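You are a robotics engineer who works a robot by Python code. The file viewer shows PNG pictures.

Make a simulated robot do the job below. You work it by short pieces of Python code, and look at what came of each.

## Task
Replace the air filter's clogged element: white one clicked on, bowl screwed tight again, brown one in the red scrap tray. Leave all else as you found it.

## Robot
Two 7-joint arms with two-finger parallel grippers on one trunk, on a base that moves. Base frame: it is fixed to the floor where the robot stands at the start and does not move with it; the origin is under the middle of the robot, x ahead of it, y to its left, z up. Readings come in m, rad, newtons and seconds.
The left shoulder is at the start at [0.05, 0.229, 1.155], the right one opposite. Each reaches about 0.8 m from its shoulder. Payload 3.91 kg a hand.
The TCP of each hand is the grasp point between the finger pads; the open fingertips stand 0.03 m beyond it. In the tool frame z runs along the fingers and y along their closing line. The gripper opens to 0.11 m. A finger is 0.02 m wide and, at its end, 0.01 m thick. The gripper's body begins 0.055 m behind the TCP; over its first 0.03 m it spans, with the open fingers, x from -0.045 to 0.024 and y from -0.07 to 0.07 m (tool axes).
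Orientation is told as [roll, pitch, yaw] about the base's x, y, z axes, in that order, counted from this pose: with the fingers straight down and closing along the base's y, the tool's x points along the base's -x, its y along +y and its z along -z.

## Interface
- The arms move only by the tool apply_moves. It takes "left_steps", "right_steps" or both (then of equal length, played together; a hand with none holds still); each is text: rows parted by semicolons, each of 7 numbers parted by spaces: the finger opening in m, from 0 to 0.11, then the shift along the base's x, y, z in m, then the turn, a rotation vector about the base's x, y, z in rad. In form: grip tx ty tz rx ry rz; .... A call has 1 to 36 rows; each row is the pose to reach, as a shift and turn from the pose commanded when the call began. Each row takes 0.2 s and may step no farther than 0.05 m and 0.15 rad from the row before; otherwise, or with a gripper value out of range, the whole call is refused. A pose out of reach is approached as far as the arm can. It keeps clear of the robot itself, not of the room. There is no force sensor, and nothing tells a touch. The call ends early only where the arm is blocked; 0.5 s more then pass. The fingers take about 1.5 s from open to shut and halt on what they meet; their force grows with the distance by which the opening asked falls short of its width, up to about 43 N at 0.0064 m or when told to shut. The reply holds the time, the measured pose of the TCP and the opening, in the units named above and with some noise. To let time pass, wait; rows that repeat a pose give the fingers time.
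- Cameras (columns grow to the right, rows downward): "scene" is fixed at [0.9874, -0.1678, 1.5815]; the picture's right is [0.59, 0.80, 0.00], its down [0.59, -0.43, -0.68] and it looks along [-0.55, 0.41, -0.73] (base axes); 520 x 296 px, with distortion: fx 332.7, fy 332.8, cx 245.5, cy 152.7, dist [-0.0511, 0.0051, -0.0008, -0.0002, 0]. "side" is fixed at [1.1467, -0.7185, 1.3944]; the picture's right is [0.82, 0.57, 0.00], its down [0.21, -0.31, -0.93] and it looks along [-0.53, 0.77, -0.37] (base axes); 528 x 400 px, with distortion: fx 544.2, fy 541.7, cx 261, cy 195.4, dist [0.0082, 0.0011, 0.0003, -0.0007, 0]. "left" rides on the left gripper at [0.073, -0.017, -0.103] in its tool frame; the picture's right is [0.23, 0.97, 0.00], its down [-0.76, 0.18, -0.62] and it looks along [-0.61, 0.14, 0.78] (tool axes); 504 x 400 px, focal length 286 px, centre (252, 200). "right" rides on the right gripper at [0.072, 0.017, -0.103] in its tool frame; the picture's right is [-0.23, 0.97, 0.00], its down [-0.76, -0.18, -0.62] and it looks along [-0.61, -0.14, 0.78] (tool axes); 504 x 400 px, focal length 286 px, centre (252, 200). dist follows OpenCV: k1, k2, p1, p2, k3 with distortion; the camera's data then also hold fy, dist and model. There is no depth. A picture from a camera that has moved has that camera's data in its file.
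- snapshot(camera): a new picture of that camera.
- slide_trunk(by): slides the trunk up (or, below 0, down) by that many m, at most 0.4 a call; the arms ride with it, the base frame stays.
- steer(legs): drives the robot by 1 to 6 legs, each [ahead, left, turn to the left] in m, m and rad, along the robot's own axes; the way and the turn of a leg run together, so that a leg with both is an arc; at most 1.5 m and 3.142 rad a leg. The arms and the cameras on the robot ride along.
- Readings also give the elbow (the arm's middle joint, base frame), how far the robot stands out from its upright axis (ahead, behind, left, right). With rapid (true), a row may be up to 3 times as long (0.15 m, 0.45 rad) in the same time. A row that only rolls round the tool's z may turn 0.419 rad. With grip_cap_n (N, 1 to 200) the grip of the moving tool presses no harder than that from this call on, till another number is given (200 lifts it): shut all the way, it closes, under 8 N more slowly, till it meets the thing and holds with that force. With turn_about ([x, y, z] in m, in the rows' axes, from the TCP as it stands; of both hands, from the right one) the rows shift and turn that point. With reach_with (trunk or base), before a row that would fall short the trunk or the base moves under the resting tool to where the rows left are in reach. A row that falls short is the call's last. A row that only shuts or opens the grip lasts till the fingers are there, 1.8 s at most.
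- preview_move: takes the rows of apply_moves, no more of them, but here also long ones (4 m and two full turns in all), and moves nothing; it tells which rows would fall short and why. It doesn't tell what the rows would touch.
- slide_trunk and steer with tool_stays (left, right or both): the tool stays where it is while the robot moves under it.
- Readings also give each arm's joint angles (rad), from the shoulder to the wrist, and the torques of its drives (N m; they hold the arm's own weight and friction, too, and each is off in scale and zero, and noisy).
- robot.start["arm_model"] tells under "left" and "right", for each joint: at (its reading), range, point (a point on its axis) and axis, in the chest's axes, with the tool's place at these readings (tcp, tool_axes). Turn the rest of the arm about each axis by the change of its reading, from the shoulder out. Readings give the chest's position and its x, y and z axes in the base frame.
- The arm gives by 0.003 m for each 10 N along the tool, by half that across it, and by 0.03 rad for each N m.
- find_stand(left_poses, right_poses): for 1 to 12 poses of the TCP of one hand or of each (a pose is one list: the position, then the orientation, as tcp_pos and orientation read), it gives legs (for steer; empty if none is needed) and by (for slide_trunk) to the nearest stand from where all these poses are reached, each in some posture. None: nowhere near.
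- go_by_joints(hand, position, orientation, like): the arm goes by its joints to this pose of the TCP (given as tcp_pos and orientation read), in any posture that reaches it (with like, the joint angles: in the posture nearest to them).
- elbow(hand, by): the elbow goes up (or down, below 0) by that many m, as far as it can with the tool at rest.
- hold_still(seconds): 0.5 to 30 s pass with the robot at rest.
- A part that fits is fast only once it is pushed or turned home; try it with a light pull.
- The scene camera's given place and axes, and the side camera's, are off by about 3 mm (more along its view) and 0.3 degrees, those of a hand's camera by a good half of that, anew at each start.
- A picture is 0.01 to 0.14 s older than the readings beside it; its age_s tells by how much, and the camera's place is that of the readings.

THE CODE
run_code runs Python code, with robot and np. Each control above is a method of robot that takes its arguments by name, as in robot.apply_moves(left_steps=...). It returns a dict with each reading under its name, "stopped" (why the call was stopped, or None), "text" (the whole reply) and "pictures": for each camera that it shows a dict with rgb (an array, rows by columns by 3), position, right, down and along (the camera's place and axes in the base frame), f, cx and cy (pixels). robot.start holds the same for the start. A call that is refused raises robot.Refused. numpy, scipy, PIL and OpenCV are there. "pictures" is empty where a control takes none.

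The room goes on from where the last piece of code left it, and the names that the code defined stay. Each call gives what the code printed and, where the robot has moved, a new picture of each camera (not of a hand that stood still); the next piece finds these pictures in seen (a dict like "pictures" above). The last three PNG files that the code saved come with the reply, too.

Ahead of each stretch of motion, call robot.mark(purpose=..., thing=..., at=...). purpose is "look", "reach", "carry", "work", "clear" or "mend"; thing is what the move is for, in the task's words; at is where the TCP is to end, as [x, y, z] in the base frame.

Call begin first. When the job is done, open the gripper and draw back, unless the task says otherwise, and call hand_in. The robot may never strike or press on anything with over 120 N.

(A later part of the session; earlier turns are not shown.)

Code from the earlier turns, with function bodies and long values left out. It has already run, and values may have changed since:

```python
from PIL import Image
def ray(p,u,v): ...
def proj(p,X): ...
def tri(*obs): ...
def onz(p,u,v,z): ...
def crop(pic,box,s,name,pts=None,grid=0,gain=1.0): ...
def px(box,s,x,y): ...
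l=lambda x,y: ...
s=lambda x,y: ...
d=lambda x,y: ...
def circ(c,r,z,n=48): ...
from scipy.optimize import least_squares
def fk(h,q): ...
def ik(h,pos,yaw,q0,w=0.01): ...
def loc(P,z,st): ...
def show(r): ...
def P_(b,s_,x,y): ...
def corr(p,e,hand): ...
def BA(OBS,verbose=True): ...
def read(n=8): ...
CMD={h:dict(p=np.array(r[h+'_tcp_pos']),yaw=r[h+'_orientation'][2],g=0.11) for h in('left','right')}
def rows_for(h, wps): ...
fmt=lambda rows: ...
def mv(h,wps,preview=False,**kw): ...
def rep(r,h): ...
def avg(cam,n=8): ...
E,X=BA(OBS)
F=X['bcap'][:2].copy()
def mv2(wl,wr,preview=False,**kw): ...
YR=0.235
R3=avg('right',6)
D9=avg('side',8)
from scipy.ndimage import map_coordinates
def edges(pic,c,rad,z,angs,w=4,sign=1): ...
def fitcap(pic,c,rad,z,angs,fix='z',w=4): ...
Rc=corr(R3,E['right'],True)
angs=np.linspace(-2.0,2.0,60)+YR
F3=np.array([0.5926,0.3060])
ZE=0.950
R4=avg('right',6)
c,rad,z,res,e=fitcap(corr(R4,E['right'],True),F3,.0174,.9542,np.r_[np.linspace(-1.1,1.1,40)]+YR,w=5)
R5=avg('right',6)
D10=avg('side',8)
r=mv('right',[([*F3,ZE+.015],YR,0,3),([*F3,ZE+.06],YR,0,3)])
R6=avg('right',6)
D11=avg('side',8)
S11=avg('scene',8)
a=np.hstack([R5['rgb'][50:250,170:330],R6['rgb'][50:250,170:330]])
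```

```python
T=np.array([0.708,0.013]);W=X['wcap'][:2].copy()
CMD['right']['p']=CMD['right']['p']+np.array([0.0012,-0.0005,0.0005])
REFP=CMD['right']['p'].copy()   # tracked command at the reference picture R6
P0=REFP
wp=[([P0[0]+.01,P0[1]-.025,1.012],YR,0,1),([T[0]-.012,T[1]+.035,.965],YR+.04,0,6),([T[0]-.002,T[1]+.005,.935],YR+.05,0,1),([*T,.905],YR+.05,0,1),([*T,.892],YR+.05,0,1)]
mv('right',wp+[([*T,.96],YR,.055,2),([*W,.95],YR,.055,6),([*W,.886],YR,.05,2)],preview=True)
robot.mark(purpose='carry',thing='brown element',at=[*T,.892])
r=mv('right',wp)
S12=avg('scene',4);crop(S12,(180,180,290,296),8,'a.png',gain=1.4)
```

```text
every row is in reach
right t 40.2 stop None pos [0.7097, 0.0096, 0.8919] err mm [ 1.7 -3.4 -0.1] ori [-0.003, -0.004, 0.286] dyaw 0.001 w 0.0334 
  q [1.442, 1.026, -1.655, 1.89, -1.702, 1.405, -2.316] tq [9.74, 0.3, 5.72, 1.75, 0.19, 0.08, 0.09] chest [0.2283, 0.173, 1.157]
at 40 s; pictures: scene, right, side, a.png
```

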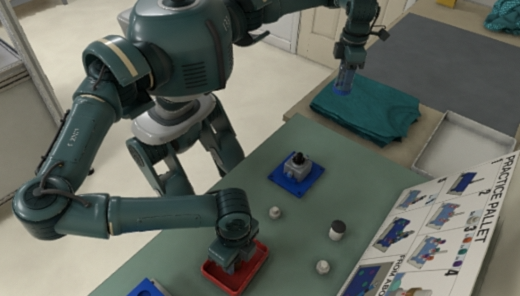

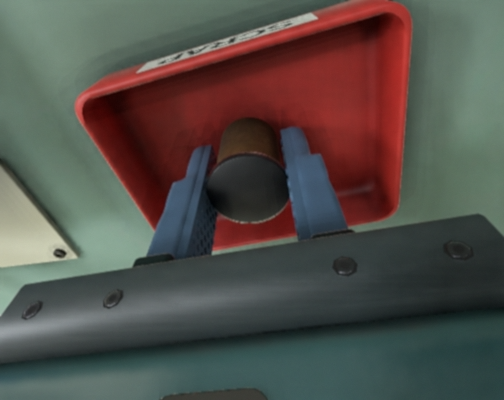

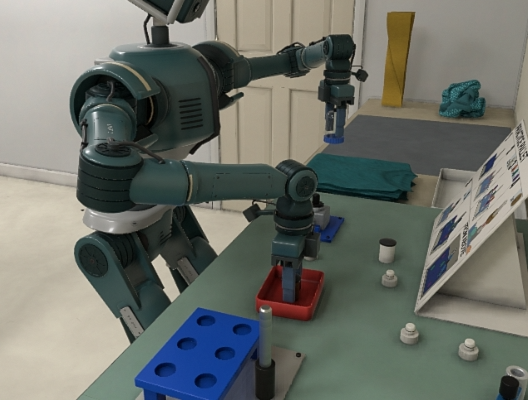

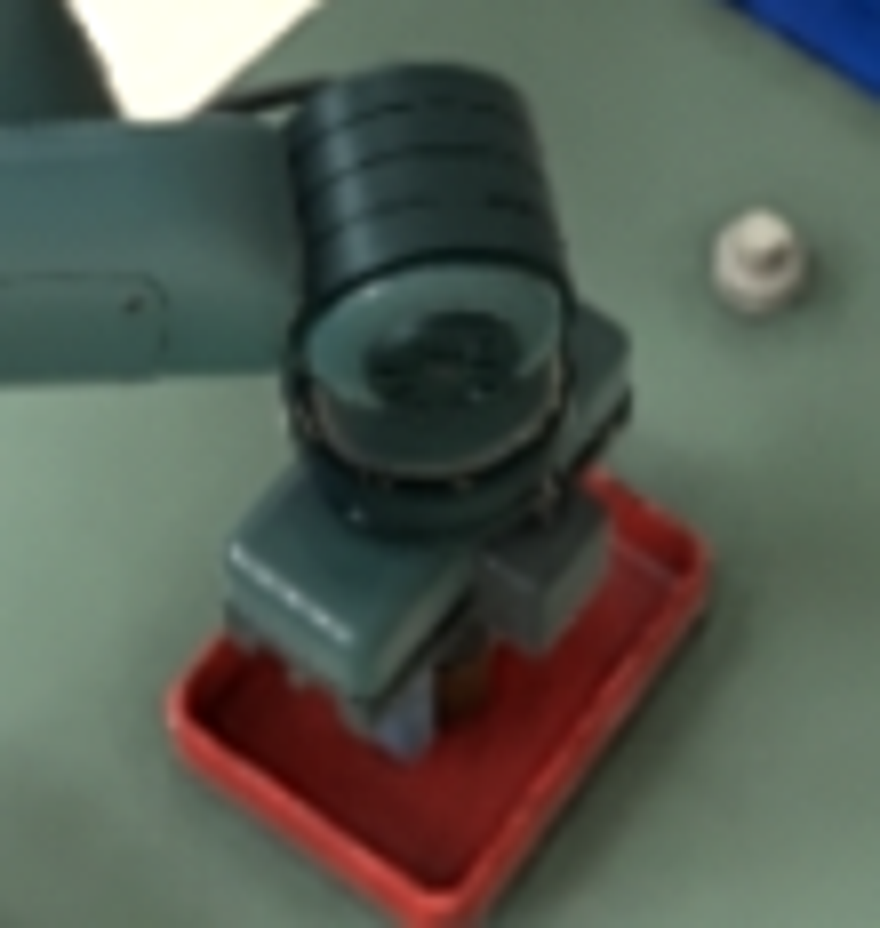

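```python
robot.mark(purpose='clear',thing='brown element',at=[*T,.95])
r=mv('right',[([*T,.892],YR+.05,.052,1),([*T,.945],YR+.05,.052,2)])
robot.mark(purpose='reach',thing='white element',at=[*W,.94])
r=mv('right',[([T[0]+.008,T[1]+.025,.96],YR+.04,.052,1),([W[0]-.006,W[1]-.017,.955],YR,.054,5),([*W,.94],YR,.054,1)])
R7=avg('right',6)
c,rad,z,res,e=fitcap(corr(R7,E['right'],True),W,.0175,.890,np.linspace(-2.0,2.0,60)+YR,w=7);print(c,rad,z,res,len(e))
crop(R7,(170,60,340,220),6,'a.png',pts=e,gain=1.2)
```

```text
right t 41.7 stop None pos [0.7088, 0.0096, 0.9454] err mm [ 0.8 -3.4  0.4] ori [-0.003, -0.004, 0.286] dyaw 0.001 w 0.0526 
  q [1.529, 1.049, -1.59, 1.927, -1.614, 1.525, -2.314] tq [10.39, 0.46, 6.6, 0.81, 0.08, 0.06, 0.02] chest [0.2287, 0.1729, 1.1568]
right t 43.7 stop None pos [0.7938, 0.2495, 0.9391] err mm [ 2.  -1.9 -0.9] ori [0.002, 0.0, 0.241] dyaw 0.006 w 0.0535 
  q [1.527, 0.201, -1.588, 1.065, -1.593, 1.525, -2.281] tq [16.61, 0.22, 6.07, 1.15, -0.06, -0.12, 0.05] chest [0.2283, 0.1716, 1.1549]
Traceback (most recent call last):
  File "code25", line 7, in <module>
    c,rad,z,res,e=fitcap(corr(R7,E['right'],True),W,.0175,.890,np.linspace(-2.0,2.0,60)+YR,w=7);print(c,rad,z,res,len(e))
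                  ~~~~~~^^^^^^^^^^^^^^^^^^^^^^^^^^^^^^^^^^^^^^^^^^^^^^^^^^^^^^^^^^^^^^^^^^^^^^^
  File "code21", line 19, in fitcap
    s_=least_squares(f,[c[0],c[1],rad if fix=='z' else z],loss='soft_l1',f_scale=.1,x_scale=.001)
  File "code21", line 18, in f
    return (np.linalg.norm(P[:,:2]-x[:2],axis=1)-rr)*1000
                           ~^^^^^^
IndexError: too many indices for array: array is 1-dimensional, but 2 were indexed
at 44 s; pictures: scene, right, side
```

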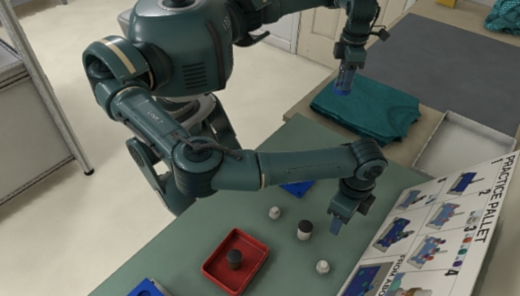

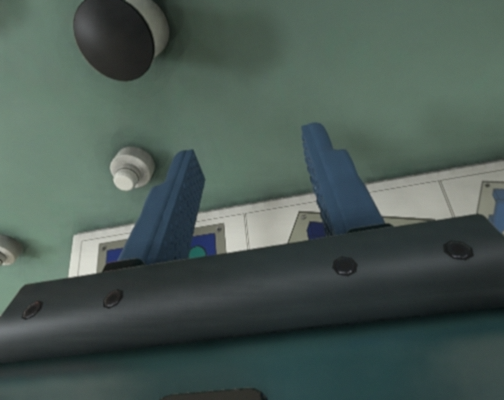

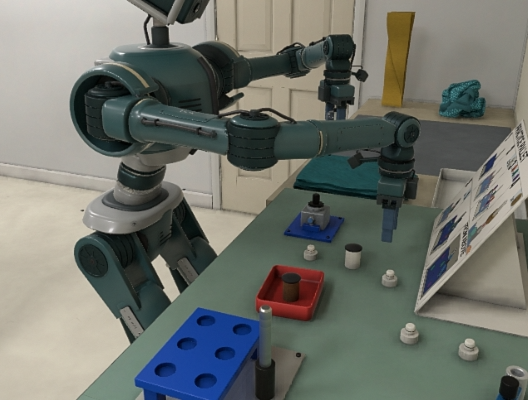

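```python
D13=avg('side',8);S13=avg('scene',8);R7b=avg('right',6)
print('right cam change',np.abs(R7b['rgb'].astype(int)-R7['rgb'])[0:90,60:180].mean())
a=np.hstack([D11['rgb'][180:380,240:500],D13['rgb'][180:380,240:500]]);Image.fromarray(a).resize((1560,600),Image.BICUBIC).save('a.png')
crop(S13,(285,210,335,280),14,'b.png',grid=10,gain=1.4)
crop(D13,(335,235,405,295),14,'c.png',grid=10,gain=1.3)
```

```text
right cam change 1.0694753086419753
at 44 s; pictures: a.png, b.png, c.png
```

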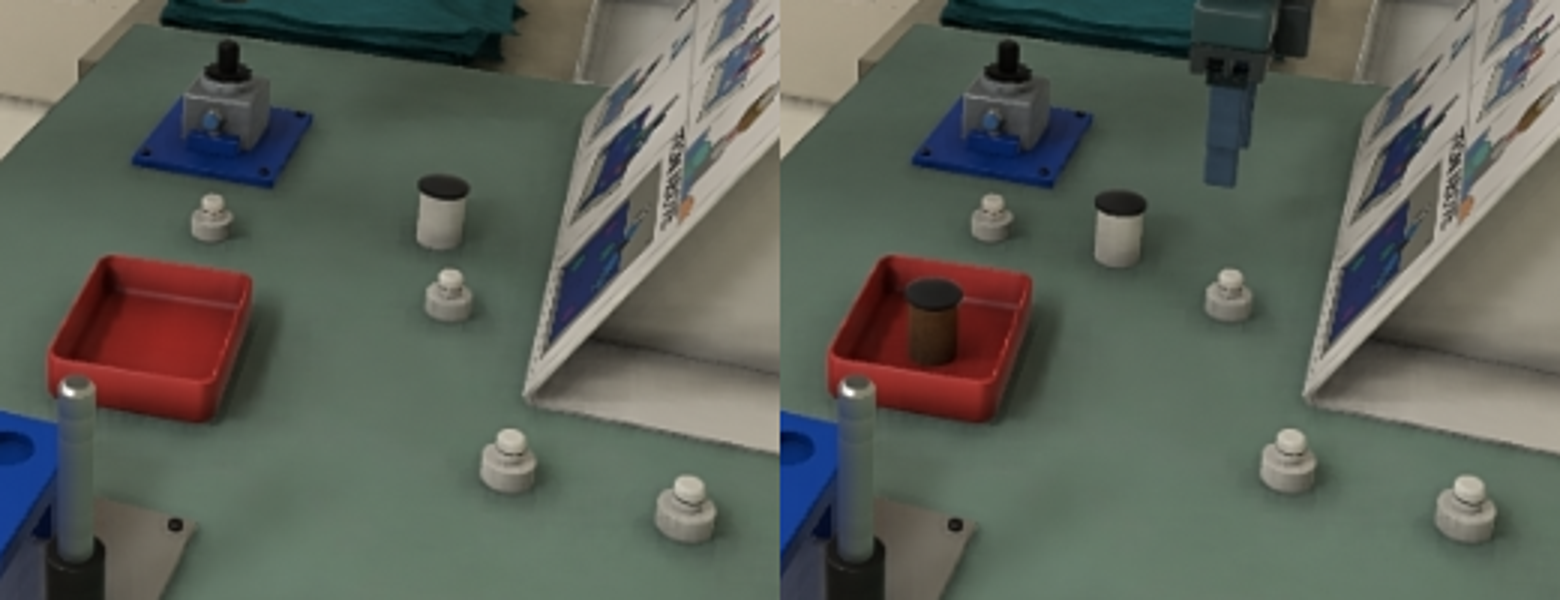

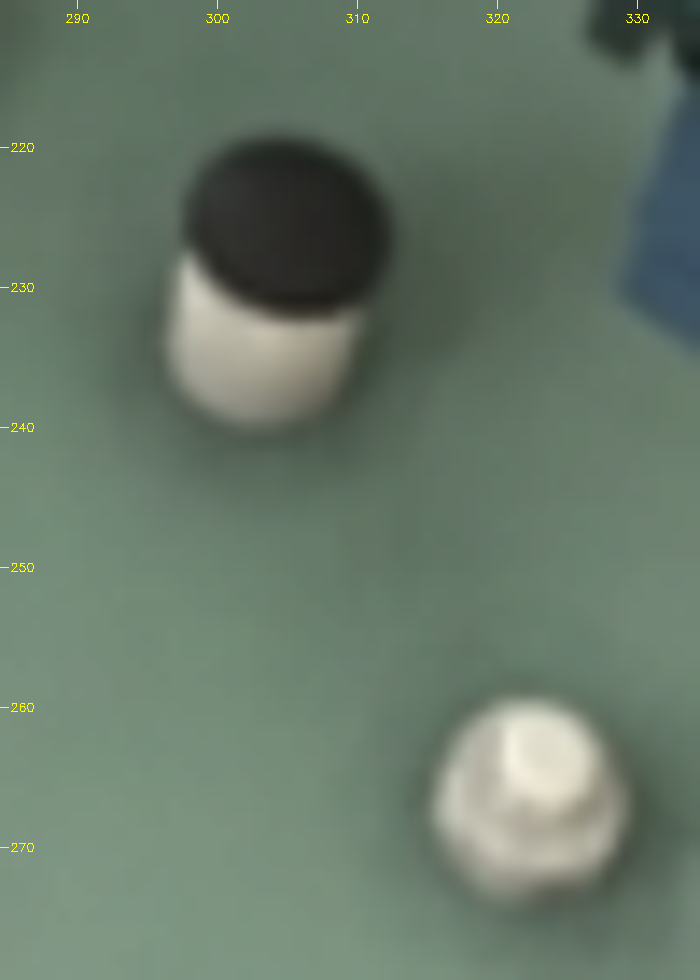

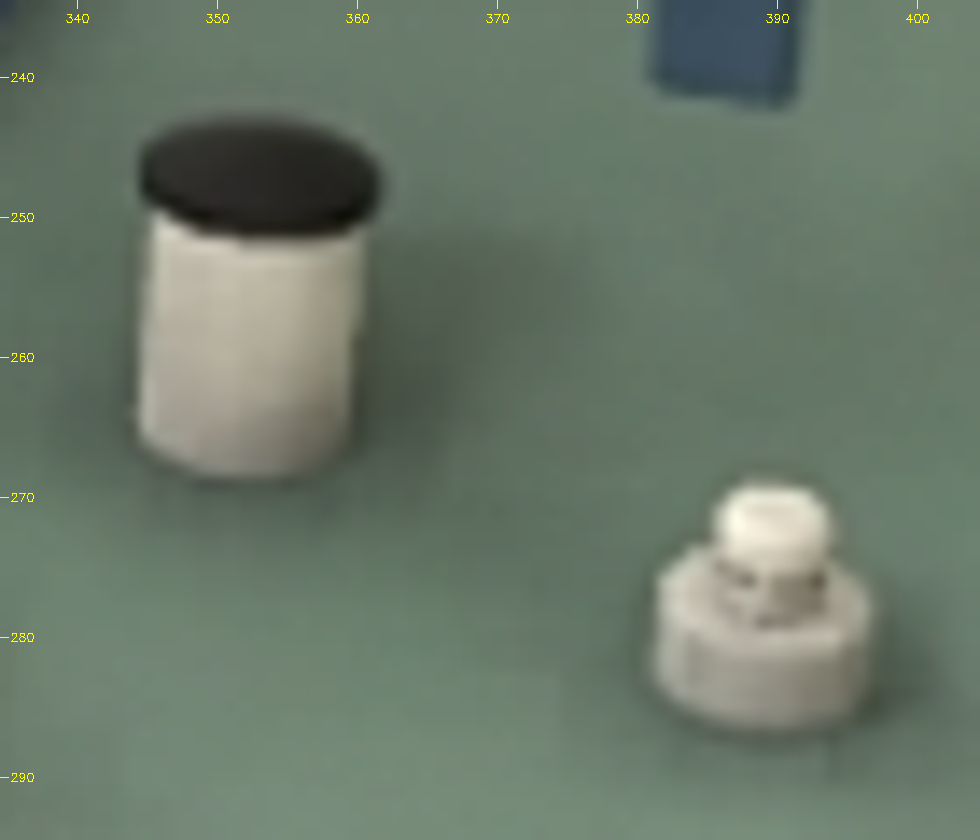

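```python
Sc=corr(S13,E['scene'],False);Dc=corr(D13,E['side'],False)
Wn,res=tri((Sc,*px((285,210),14,288,227)),(Dc,*px((335,235),14,260,177)));print(Wn,res)
c,rad,z,res,e=fitcap(corr(R7,E['right'],True),Wn[:2],.0175,.890,np.linspace(-3.6,-0.2,50),w=7);print(c,rad,z,res,len(e))
W2=Wn[:2].copy()
CMD['right']['p']=CMD['right']['p']+np.array([0.0012,-0.0018,0.0]);REFP=REFP+np.array([0.0012,-0.0018,0.0])
robot.mark(purpose='mend',thing='white element',at=[*W2,.935])
r=mv('right',[([*W2,.938],YR,.054,3)])
R8=avg('right',6)
c,rad,z,res,e=fitcap(corr(R8,E['right'],True),W2,.0175,.890,np.linspace(-2.0,2.0,60)+YR,w=7);print(c,rad,z,res,len(e))
crop(R8,(170,60,340,220),6,'a.png',pts=e,gain=1.2)
```

```text
[0.7445 0.1893 0.8904] [0.0001, 0.0001]
[0.7444 0.1875] 0.0178 0.89 0.048 36
right t 44.8 stop None pos [0.745, 0.1905, 0.9363] err mm [ 0.5  1.2 -1.7] ori [0.002, -0.002, 0.232] dyaw -0.003 w 0.0535 
  q [1.557, 0.466, -1.63, 1.504, -1.58, 1.501, -2.1] tq [14.36, -0.02, 7.35, 0.52, 0.14, 0.17, 0.01] chest [0.2287, 0.1723, 1.1527]
[0.7459 0.1884] 0.01763 0.89 0.057 60
at 45 s; pictures: scene, right, side, a.png
```

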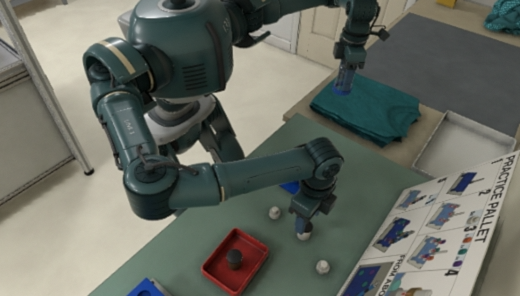

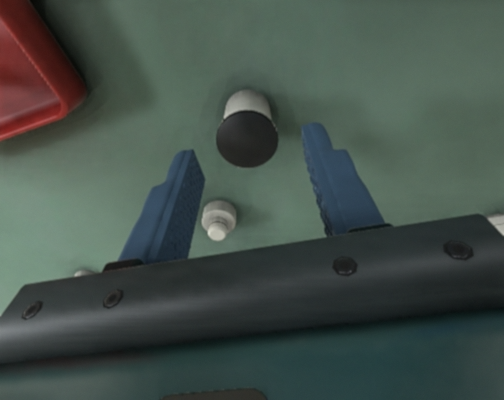

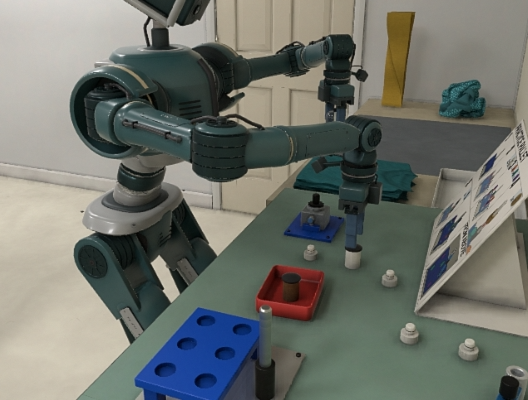

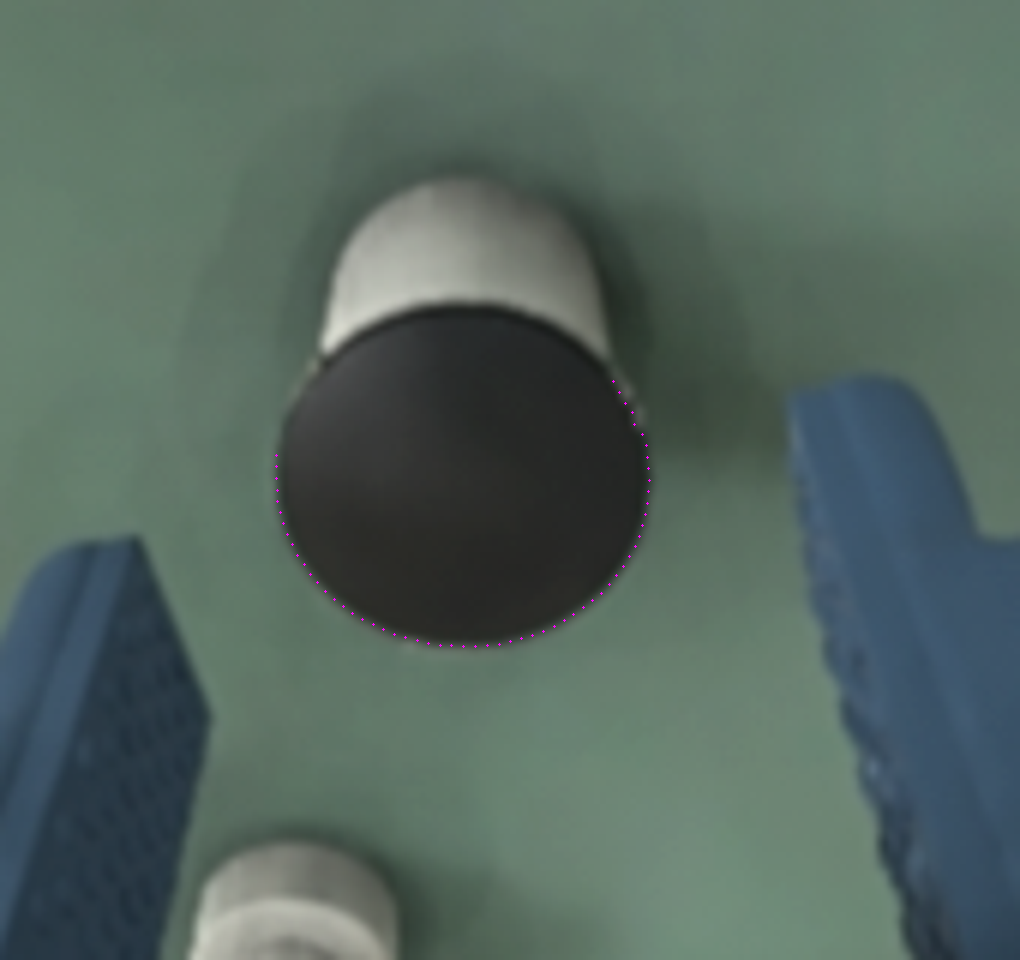

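```python
W3=W2+np.array([0.0008,-0.0020])
robot.mark(purpose='reach',thing='white element',at=[*W3,.886])
r=mv('right',[([*W3,.91],YR,.052,1),([*W3,.895],YR,.05,1),([*W3,.8865],YR,.048,1)])
def inhand(pic,zrel=0.004):
    # cap centre in tool-aligned axes (ahead, left, up from TCP), using the nominal mount only
    q=dict(pic);q['position']=np.array([-0.072,0.017,0.103]);
    q['right']=np.array([0.2285,0.9735,0]);q['down']=np.array([0.7612,-0.1787,0.6234]);q['along']=np.array([0.607,-0.1425,-0.782])
    q=corr(q,E['right'],True)
    c,rad,z,res,e=fitcap(q,np.zeros(2),.01763,zrel,np.linspace(-1.2,1.2,50),w=7)
    return (c*1000).round(2),round(rad*1000,2),res,e
R9=avg('right',6)
for n,p in(('R4',R4),('R5',R5),('R6',R6),('R9',R9)):print(n,inhand(p)[:3])
off=inhand(R9)[0]-inhand(R4)[0]
if np.abs(off).max()<2.0:
    r=mv('right',[([*W3,.8865],YR,0.0,1)])
    R10=avg('right',6);print('R10',inhand(R10)[:3])
    a=np.hstack([R6['rgb'][50:250,170:330],R10['rgb'][50:250,170:330]]);Image.fromarray(a).resize((1280,800),Image.BICUBIC).save('b.png')
```

```text
right t 45.8 stop None pos [0.7454, 0.1888, 0.8871] err mm [0.1 1.5 0.6] ori [0.002, -0.002, 0.232] dyaw -0.003 w 0.0476 
  q [1.475, 0.459, -1.67, 1.473, -1.644, 1.419, -2.114] tq [14.3, -0.58, 6.83, 1.15, 0.01, -0.06, 0.09] chest [0.2287, 0.1721, 1.1527]
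R4 (array([-0.9,  0.6]), np.float64(17.49), 0.024)
R5 (array([-0.8, -0.6]), np.float64(17.58), 0.043)
R6 (array([-0.8, -0.6]), np.float64(17.63), 0.046)
R9 (array([ 1.1, -0.1]), np.float64(17.66), 0.04)
at 46 s; pictures: scene, right, side
```

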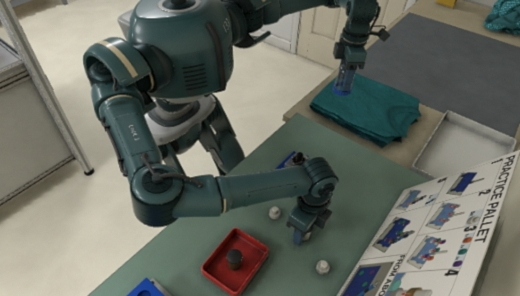

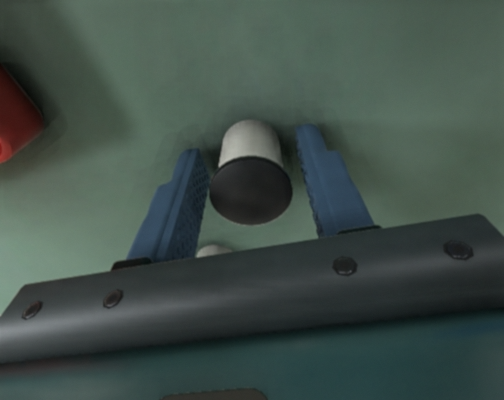

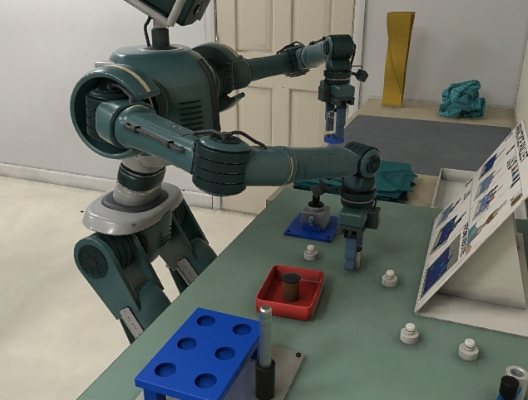

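```python
r=mv('right',[([*W3,.8865],YR,0.0,1)])
R10=avg('right',4);print('R10',inhand(R10)[:3])
A_=np.array([np.cos(YR),np.sin(YR)]);B_=np.array([-np.sin(YR),np.cos(YR)])
G=REFP[:2]-A_*0.0018;print(G,REFP)
robot.mark(purpose='carry',thing='white element',at=[*G,.988])
r=mv('right',[([*W3,.905],YR,0,1),([W3[0]-.012,W3[1]+.009,.945],YR,0,1),([W3[0]-.042,W3[1]+.032,.975],YR,0,1),([G[0]+.04,G[1]-.03,.997],YR,0,2),([G[0]+.01,G[1]-.008,.995],YR,0,1),([*G,.988],YR,0,1)])
R11=avg('right',8);D14=avg('side',8);print('R11',inhand(R11)[:3])
a=np.hstack([R6['rgb'][0:250,140:350],R11['rgb'][0:250,140:350]]);Image.fromarray(a).resize((1680,1000),Image.BICUBIC).save('b.png')
crop(D14,(280,140,350,245),10,'a.png',grid=10,gain=1.4)
```

```text
right t 46.6 stop None pos [0.7453, 0.189, 0.8867] err mm [-0.   1.7  0.2] ori [0.002, -0.002, 0.232] dyaw -0.003 w 0.0334 
  q [1.473, 0.457, -1.67, 1.473, -1.644, 1.419, -2.114] tq [14.87, 0.16, 6.55, 0.84, 0.12, -0.02, 0.04] chest [0.2286, 0.1722, 1.1527]
R10 (array([ 1.4, -0.8]), np.float64(17.8), 0.029)
[0.59324947 0.30328088] [0.595  0.3037 1.0105]
right t 48.4 stop None pos [0.5937, 0.3046, 0.9871] err mm [ 0.5  1.3 -0.9] ori [0.001, -0.002, 0.232] dyaw -0.003 w 0.0334 
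  q [1.632, 0.154, -1.559, 1.7, -1.51, 1.583, -1.59] tq [12.67, 1.11, 6.74, 0.45, 0.03, -0.11, -0.1] chest [0.2286, 0.1722, 1.1527]
R11 (array([ 1.4, -0.9]), np.float64(17.81), 0.03)
at 48 s; pictures: scene, right, side, b.png, a.png
```

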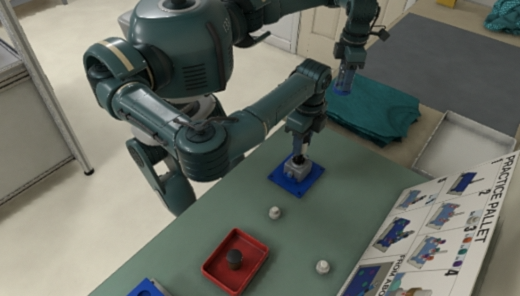

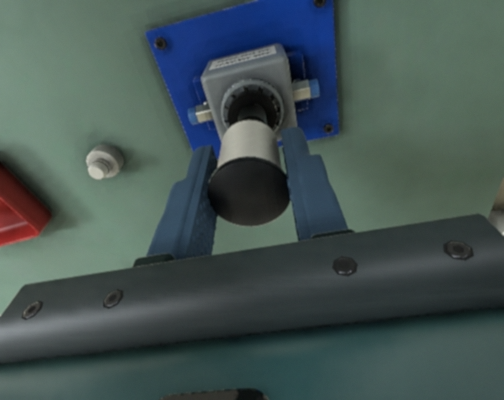

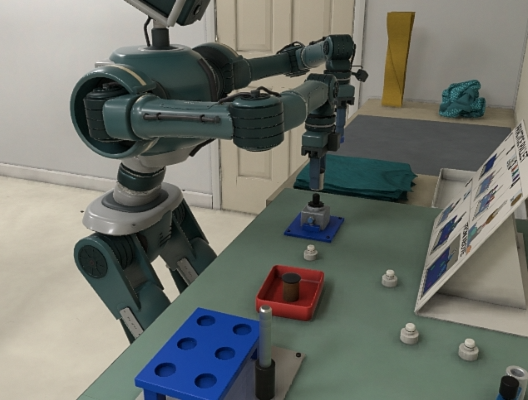

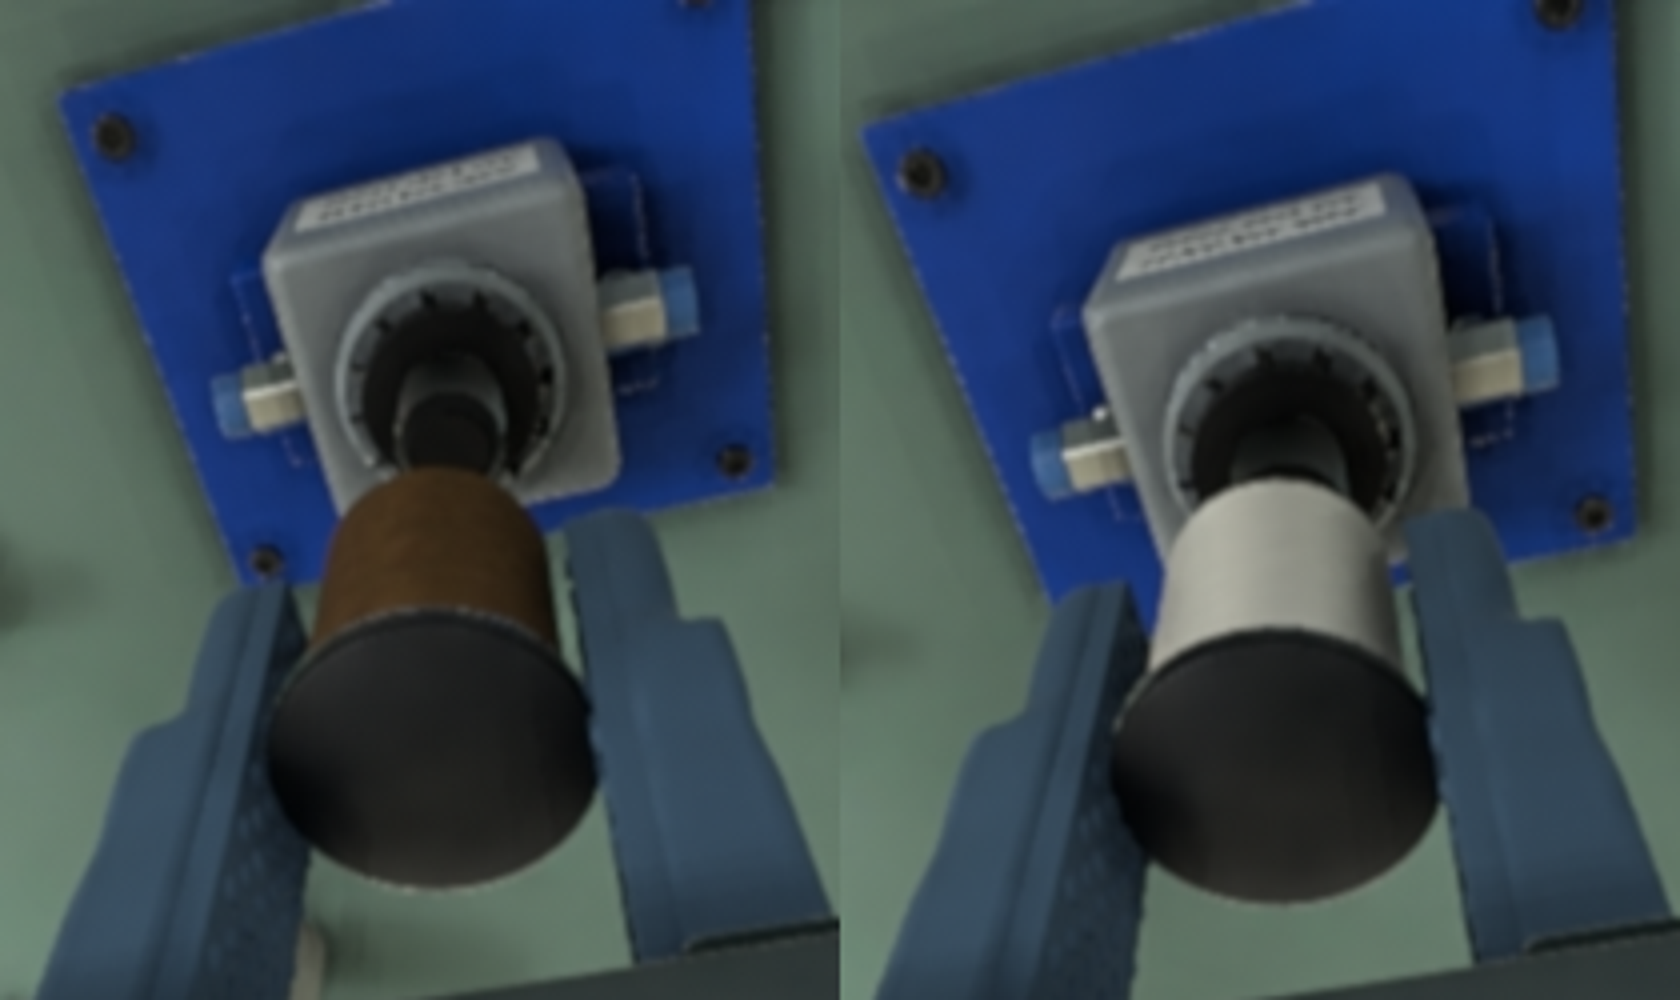

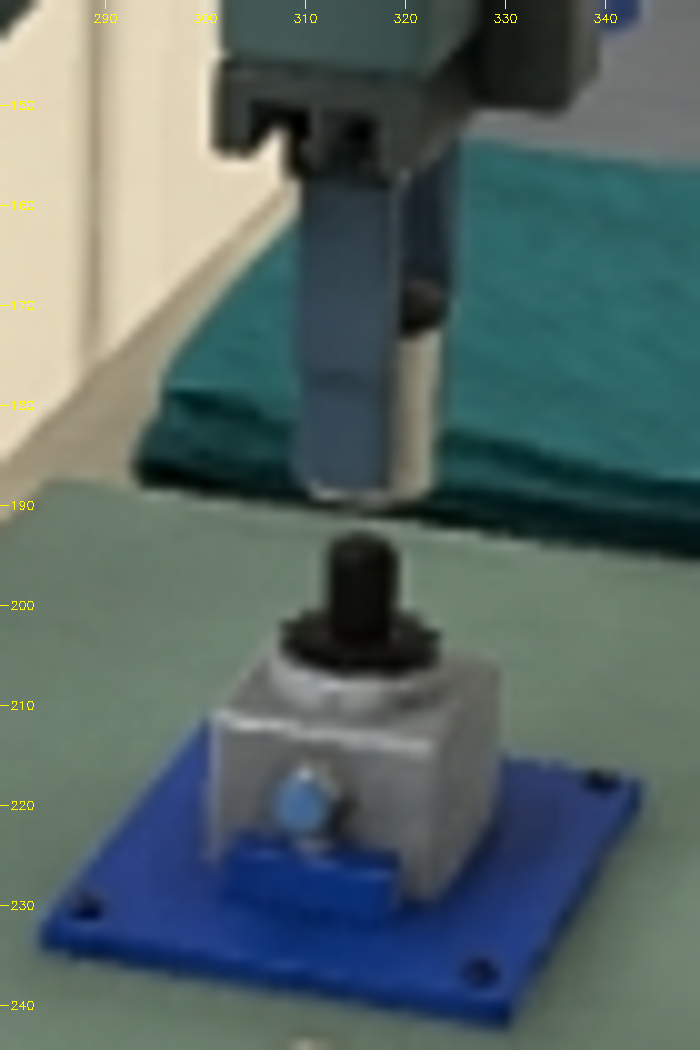

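```python
def blob(pic,uv,rad=8):
    im=pic['rgb'].astype(float);b=im[...,2]-im[...,0]
    u,v=uv
    for it in range(4):
        yy,xx=np.mgrid[0:im.shape[0],0:im.shape[1]];d_=np.hypot(xx-u,yy-v)
        bg=np.median(b[(d_<rad+1.5)&(d_>=rad)]);w=np.clip((bg*0.75-b)/bg,0,.5)*(d_<rad)
        u,v=(w*xx).sum()/w.sum(),(w*yy).sum()/w.sum()
    return np.array([u,v])
def locate(pic,cam,names):
    q=corr(pic,E[cam],True);uv=[blob(pic,proj(q,X[n])[0],rad=7 if n in('s2','s3') else 9) for n in names]
    def f(x):
        q2=dict(q);q2['position']=q['position']+x;return (proj(q2,np.array([X[n] for n in names]))-uv).ravel()
    s_=least_squares(f,np.zeros(3),x_scale=.001)
    B=np.array([pic['right'],pic['down'],pic['along']]).T
    if cam=='right': Bt=np.array([[-.2285,.9735,0],[-.7612,-.1787,-.6234],[-.607,-.1425,.782]]).T;pt=np.array([.072,.017,-.103])
    else: Bt=np.array([[.2285,.9735,0],[-.7612,.1787,-.6234],[-.607,.1425,.782]]).T;pt=np.array([.073,-.017,-.103])
    Rt=B@np.linalg.inv(Bt);tcp=pic['position']-Rt@pt
    return (tcp+s_.x).round(4),(s_.x*1000).round(1),s_.fun.round(1),Rt[:,2].round(4)
for n,p,nm in(('R3',R3,['s1','s2','s3']),('R4',R4,['s1','s4']),('R5',R5,['s1','s4','s3']),('R6',R6,['s1','s2','s3']),('R6',R6,['s1','s3']),('R11',R11,['s1','s3'])):
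    print(n,*locate(p,'right',nm))
def sidecol(pic,v0,v1,u0=305,u1=330):
    return pic['rgb'][v0:v1,u0:u1].astype(float).mean((0,2)).round(0)
print(proj(Dc,[[*F,.915],[*F,.955],[*F,.975]]))
a=np.hstack([D9['rgb'][155:215,300:335],D10['rgb'][155:215,300:335],D11['rgb'][155:215,300:335],D14['rgb'][155:215,300:335]]);Image.fromarray(a).resize((140*12,720),Image.BICUBIC).save('a.png')
```

```text
R3 [0.589  0.3074 1.0164] [-0.3 -0.8 -2.2] [ 0.   0.   0.1  0.8 -0.1 -0.8] [ 0.0012 -0.0027 -0.9999]
R4 [0.5934 0.3055 0.949 ] [-0.8  0.7 -2. ] [ 0.2  0.8 -0.2 -0.8] [ 2.0e-04 -3.8e-03 -1.0e+00]
R5 [0.5929 0.3064 0.9494] [-1.2  0.6 -2.2] [ 0.2  0.4 -0.3 -0.5  0.1  0.2] [ 1.200e-03 -6.000e-04 -9.999e-01]
R6 [0.5945 0.3048 1.0088] [-1.1  0.5 -1.7] [-0.1  0.3 -0.2 -1.1  0.4  0.7] [-2.000e-04 -1.400e-03 -9.999e-01]
R6 [0.5945 0.305  1.0101] [-1.   0.6 -0.4] [ 0.  -0.1 -0.1  0.1] [-2.000e-04 -1.400e-03 -9.999e-01]
R11 [0.5926 0.3049 0.9861] [ 0.3 -0.4 -1.8] [ 0.1 -0.2 -0.1  0.2] [-4.000e-04  2.100e-03 -9.999e-01]
[[315.48202865 201.3623839 ]
 [316.12129502 185.1967532 ]
 [316.44676364 176.96768231]]
at 48 s; pictures: a.png
```

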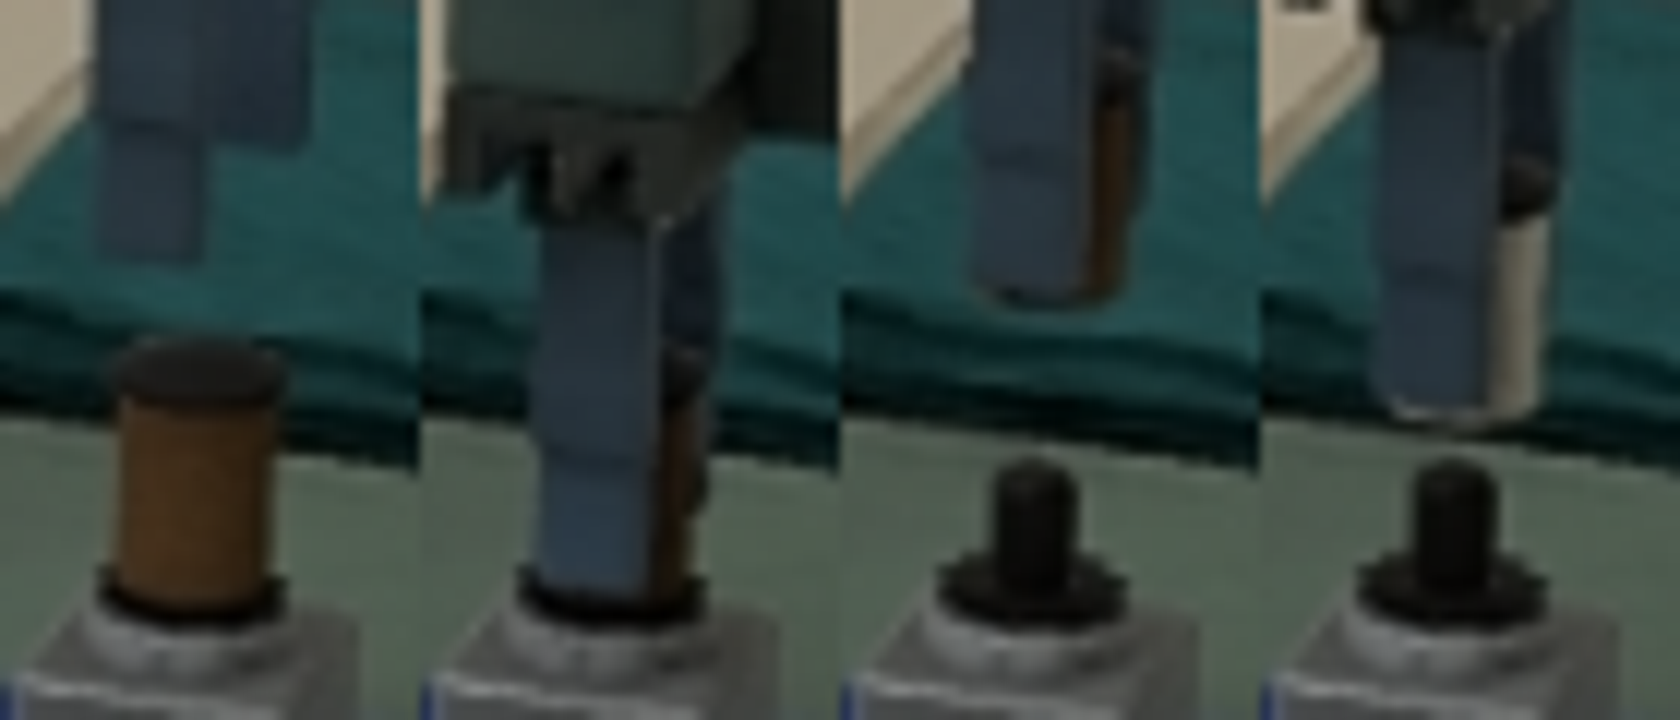

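```python
G2=G+np.array([-0.0011,0.0013])
robot.mark(purpose='carry',thing='white element',at=[*G2,.958])
r=mv('right',[([*G2,.978],YR,0,1),([*G2,.966],YR,0,2),([*G2,.958],YR,0,1)])
R12=avg('right',6);D15=avg('side',8);print('R12',inhand(R12)[:3],locate(R12,'right',['s1','s4']))
a=np.hstack([R5['rgb'][50:250,170:330],R12['rgb'][50:250,170:330]]);Image.fromarray(a).resize((1280,800),Image.BICUBIC).save('b.png')
a=np.hstack([D10['rgb'][155:215,300:335],D15['rgb'][155:215,300:335]]);Image.fromarray(np.clip(a*1.5,0,255).astype(np.uint8)).resize((70*12,720),Image.BICUBIC).save('a.png')
```

```text
right t 49.6 stop None pos [0.5934, 0.3059, 0.957] err mm [ 1.3  1.3 -1. ] ori [0.002, 0.0, 0.232] dyaw -0.003 w 0.0334 
  q [1.585, 0.148, -1.602, 1.702, -1.56, 1.538, -1.587] tq [13.56, -0.01, 6.83, 0.26, 0.09, -0.02, 0.04] chest [0.2287, 0.1722, 1.1527]
R12 (array([ 1.4, -0.9]), np.float64(17.79), 0.033) (array([0.5916, 0.3059, 0.956 ]), array([-1.4,  0.2, -2.2]), array([-0. , -0.1,  0. ,  0.1]), array([-6.0e-04,  4.3e-03, -1.0e+00]))
at 50 s; pictures: scene, right, side, b.png, a.png
```

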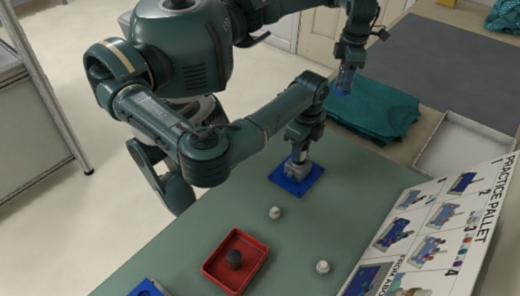

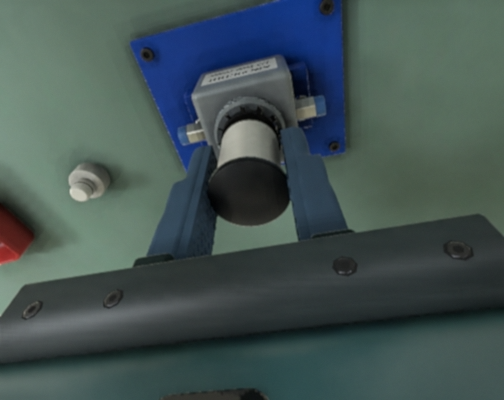

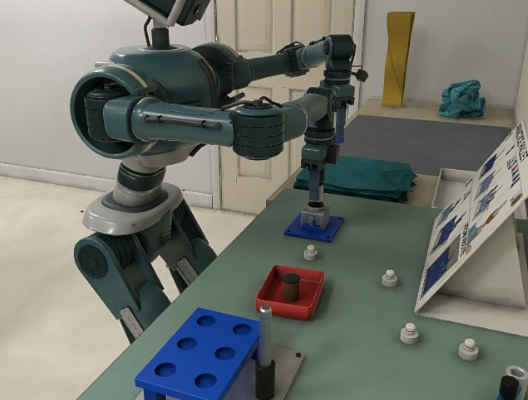

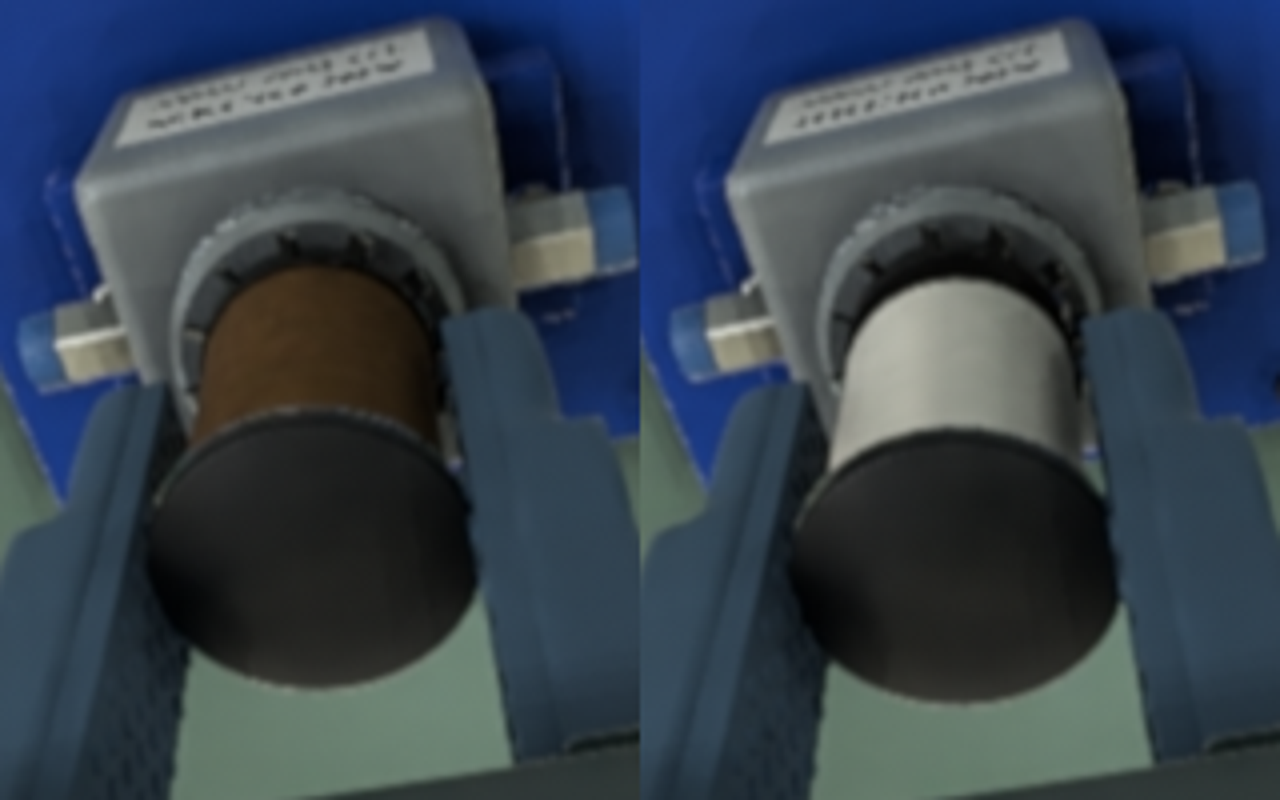

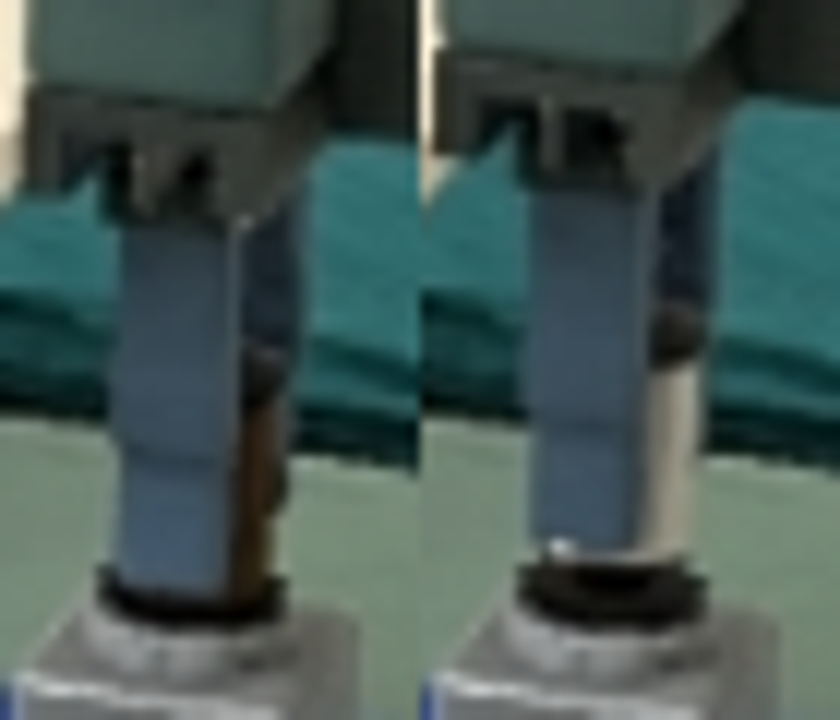

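```python
robot.mark(purpose='work',thing='white element',at=[*G2,.950])
r=mv('right',[([*G2,.950],YR,0,1),([*G2,.943],YR,0,2)])
R13=avg('right',6);D16=avg('side',8);print('R13',inhand(R13)[:3],locate(R13,'right',['s1','s4']))
a=np.hstack([R5['rgb'][50:250,170:330],R13['rgb'][50:250,170:330]]);Image.fromarray(a).resize((1280,800),Image.BICUBIC).save('b.png')
a=np.hstack([D10['rgb'][155:215,300:335],D16['rgb'][155:215,300:335]]);Image.fromarray(np.clip(a*1.5,0,255).astype(np.uint8)).resize((70*12,720),Image.BICUBIC).save('a.png')
```

```text
right t 50.4 stop None pos [0.5934, 0.3056, 0.9499] err mm [1.3 1.  6.9] ori [0.004, -0.003, 0.232] dyaw -0.003 w 0.0334 
  q [1.571, 0.148, -1.614, 1.7, -1.578, 1.525, -1.588] tq [7.79, -0.8, 2.54, 0.74, 0.2, -0.17, -0.04] chest [0.2278, 0.1719, 1.152]
R13 (array([ 1.4, -0.9]), np.float64(17.78), 0.046) (array([0.5918, 0.3061, 0.9478]), array([-0.3,  1. , -3.3]), array([-0. , -0.1,  0. ,  0.1]), array([ 0.003 ,  0.0033, -0.9999]))
at 50 s; pictures: scene, right, side, b.png, a.png
```

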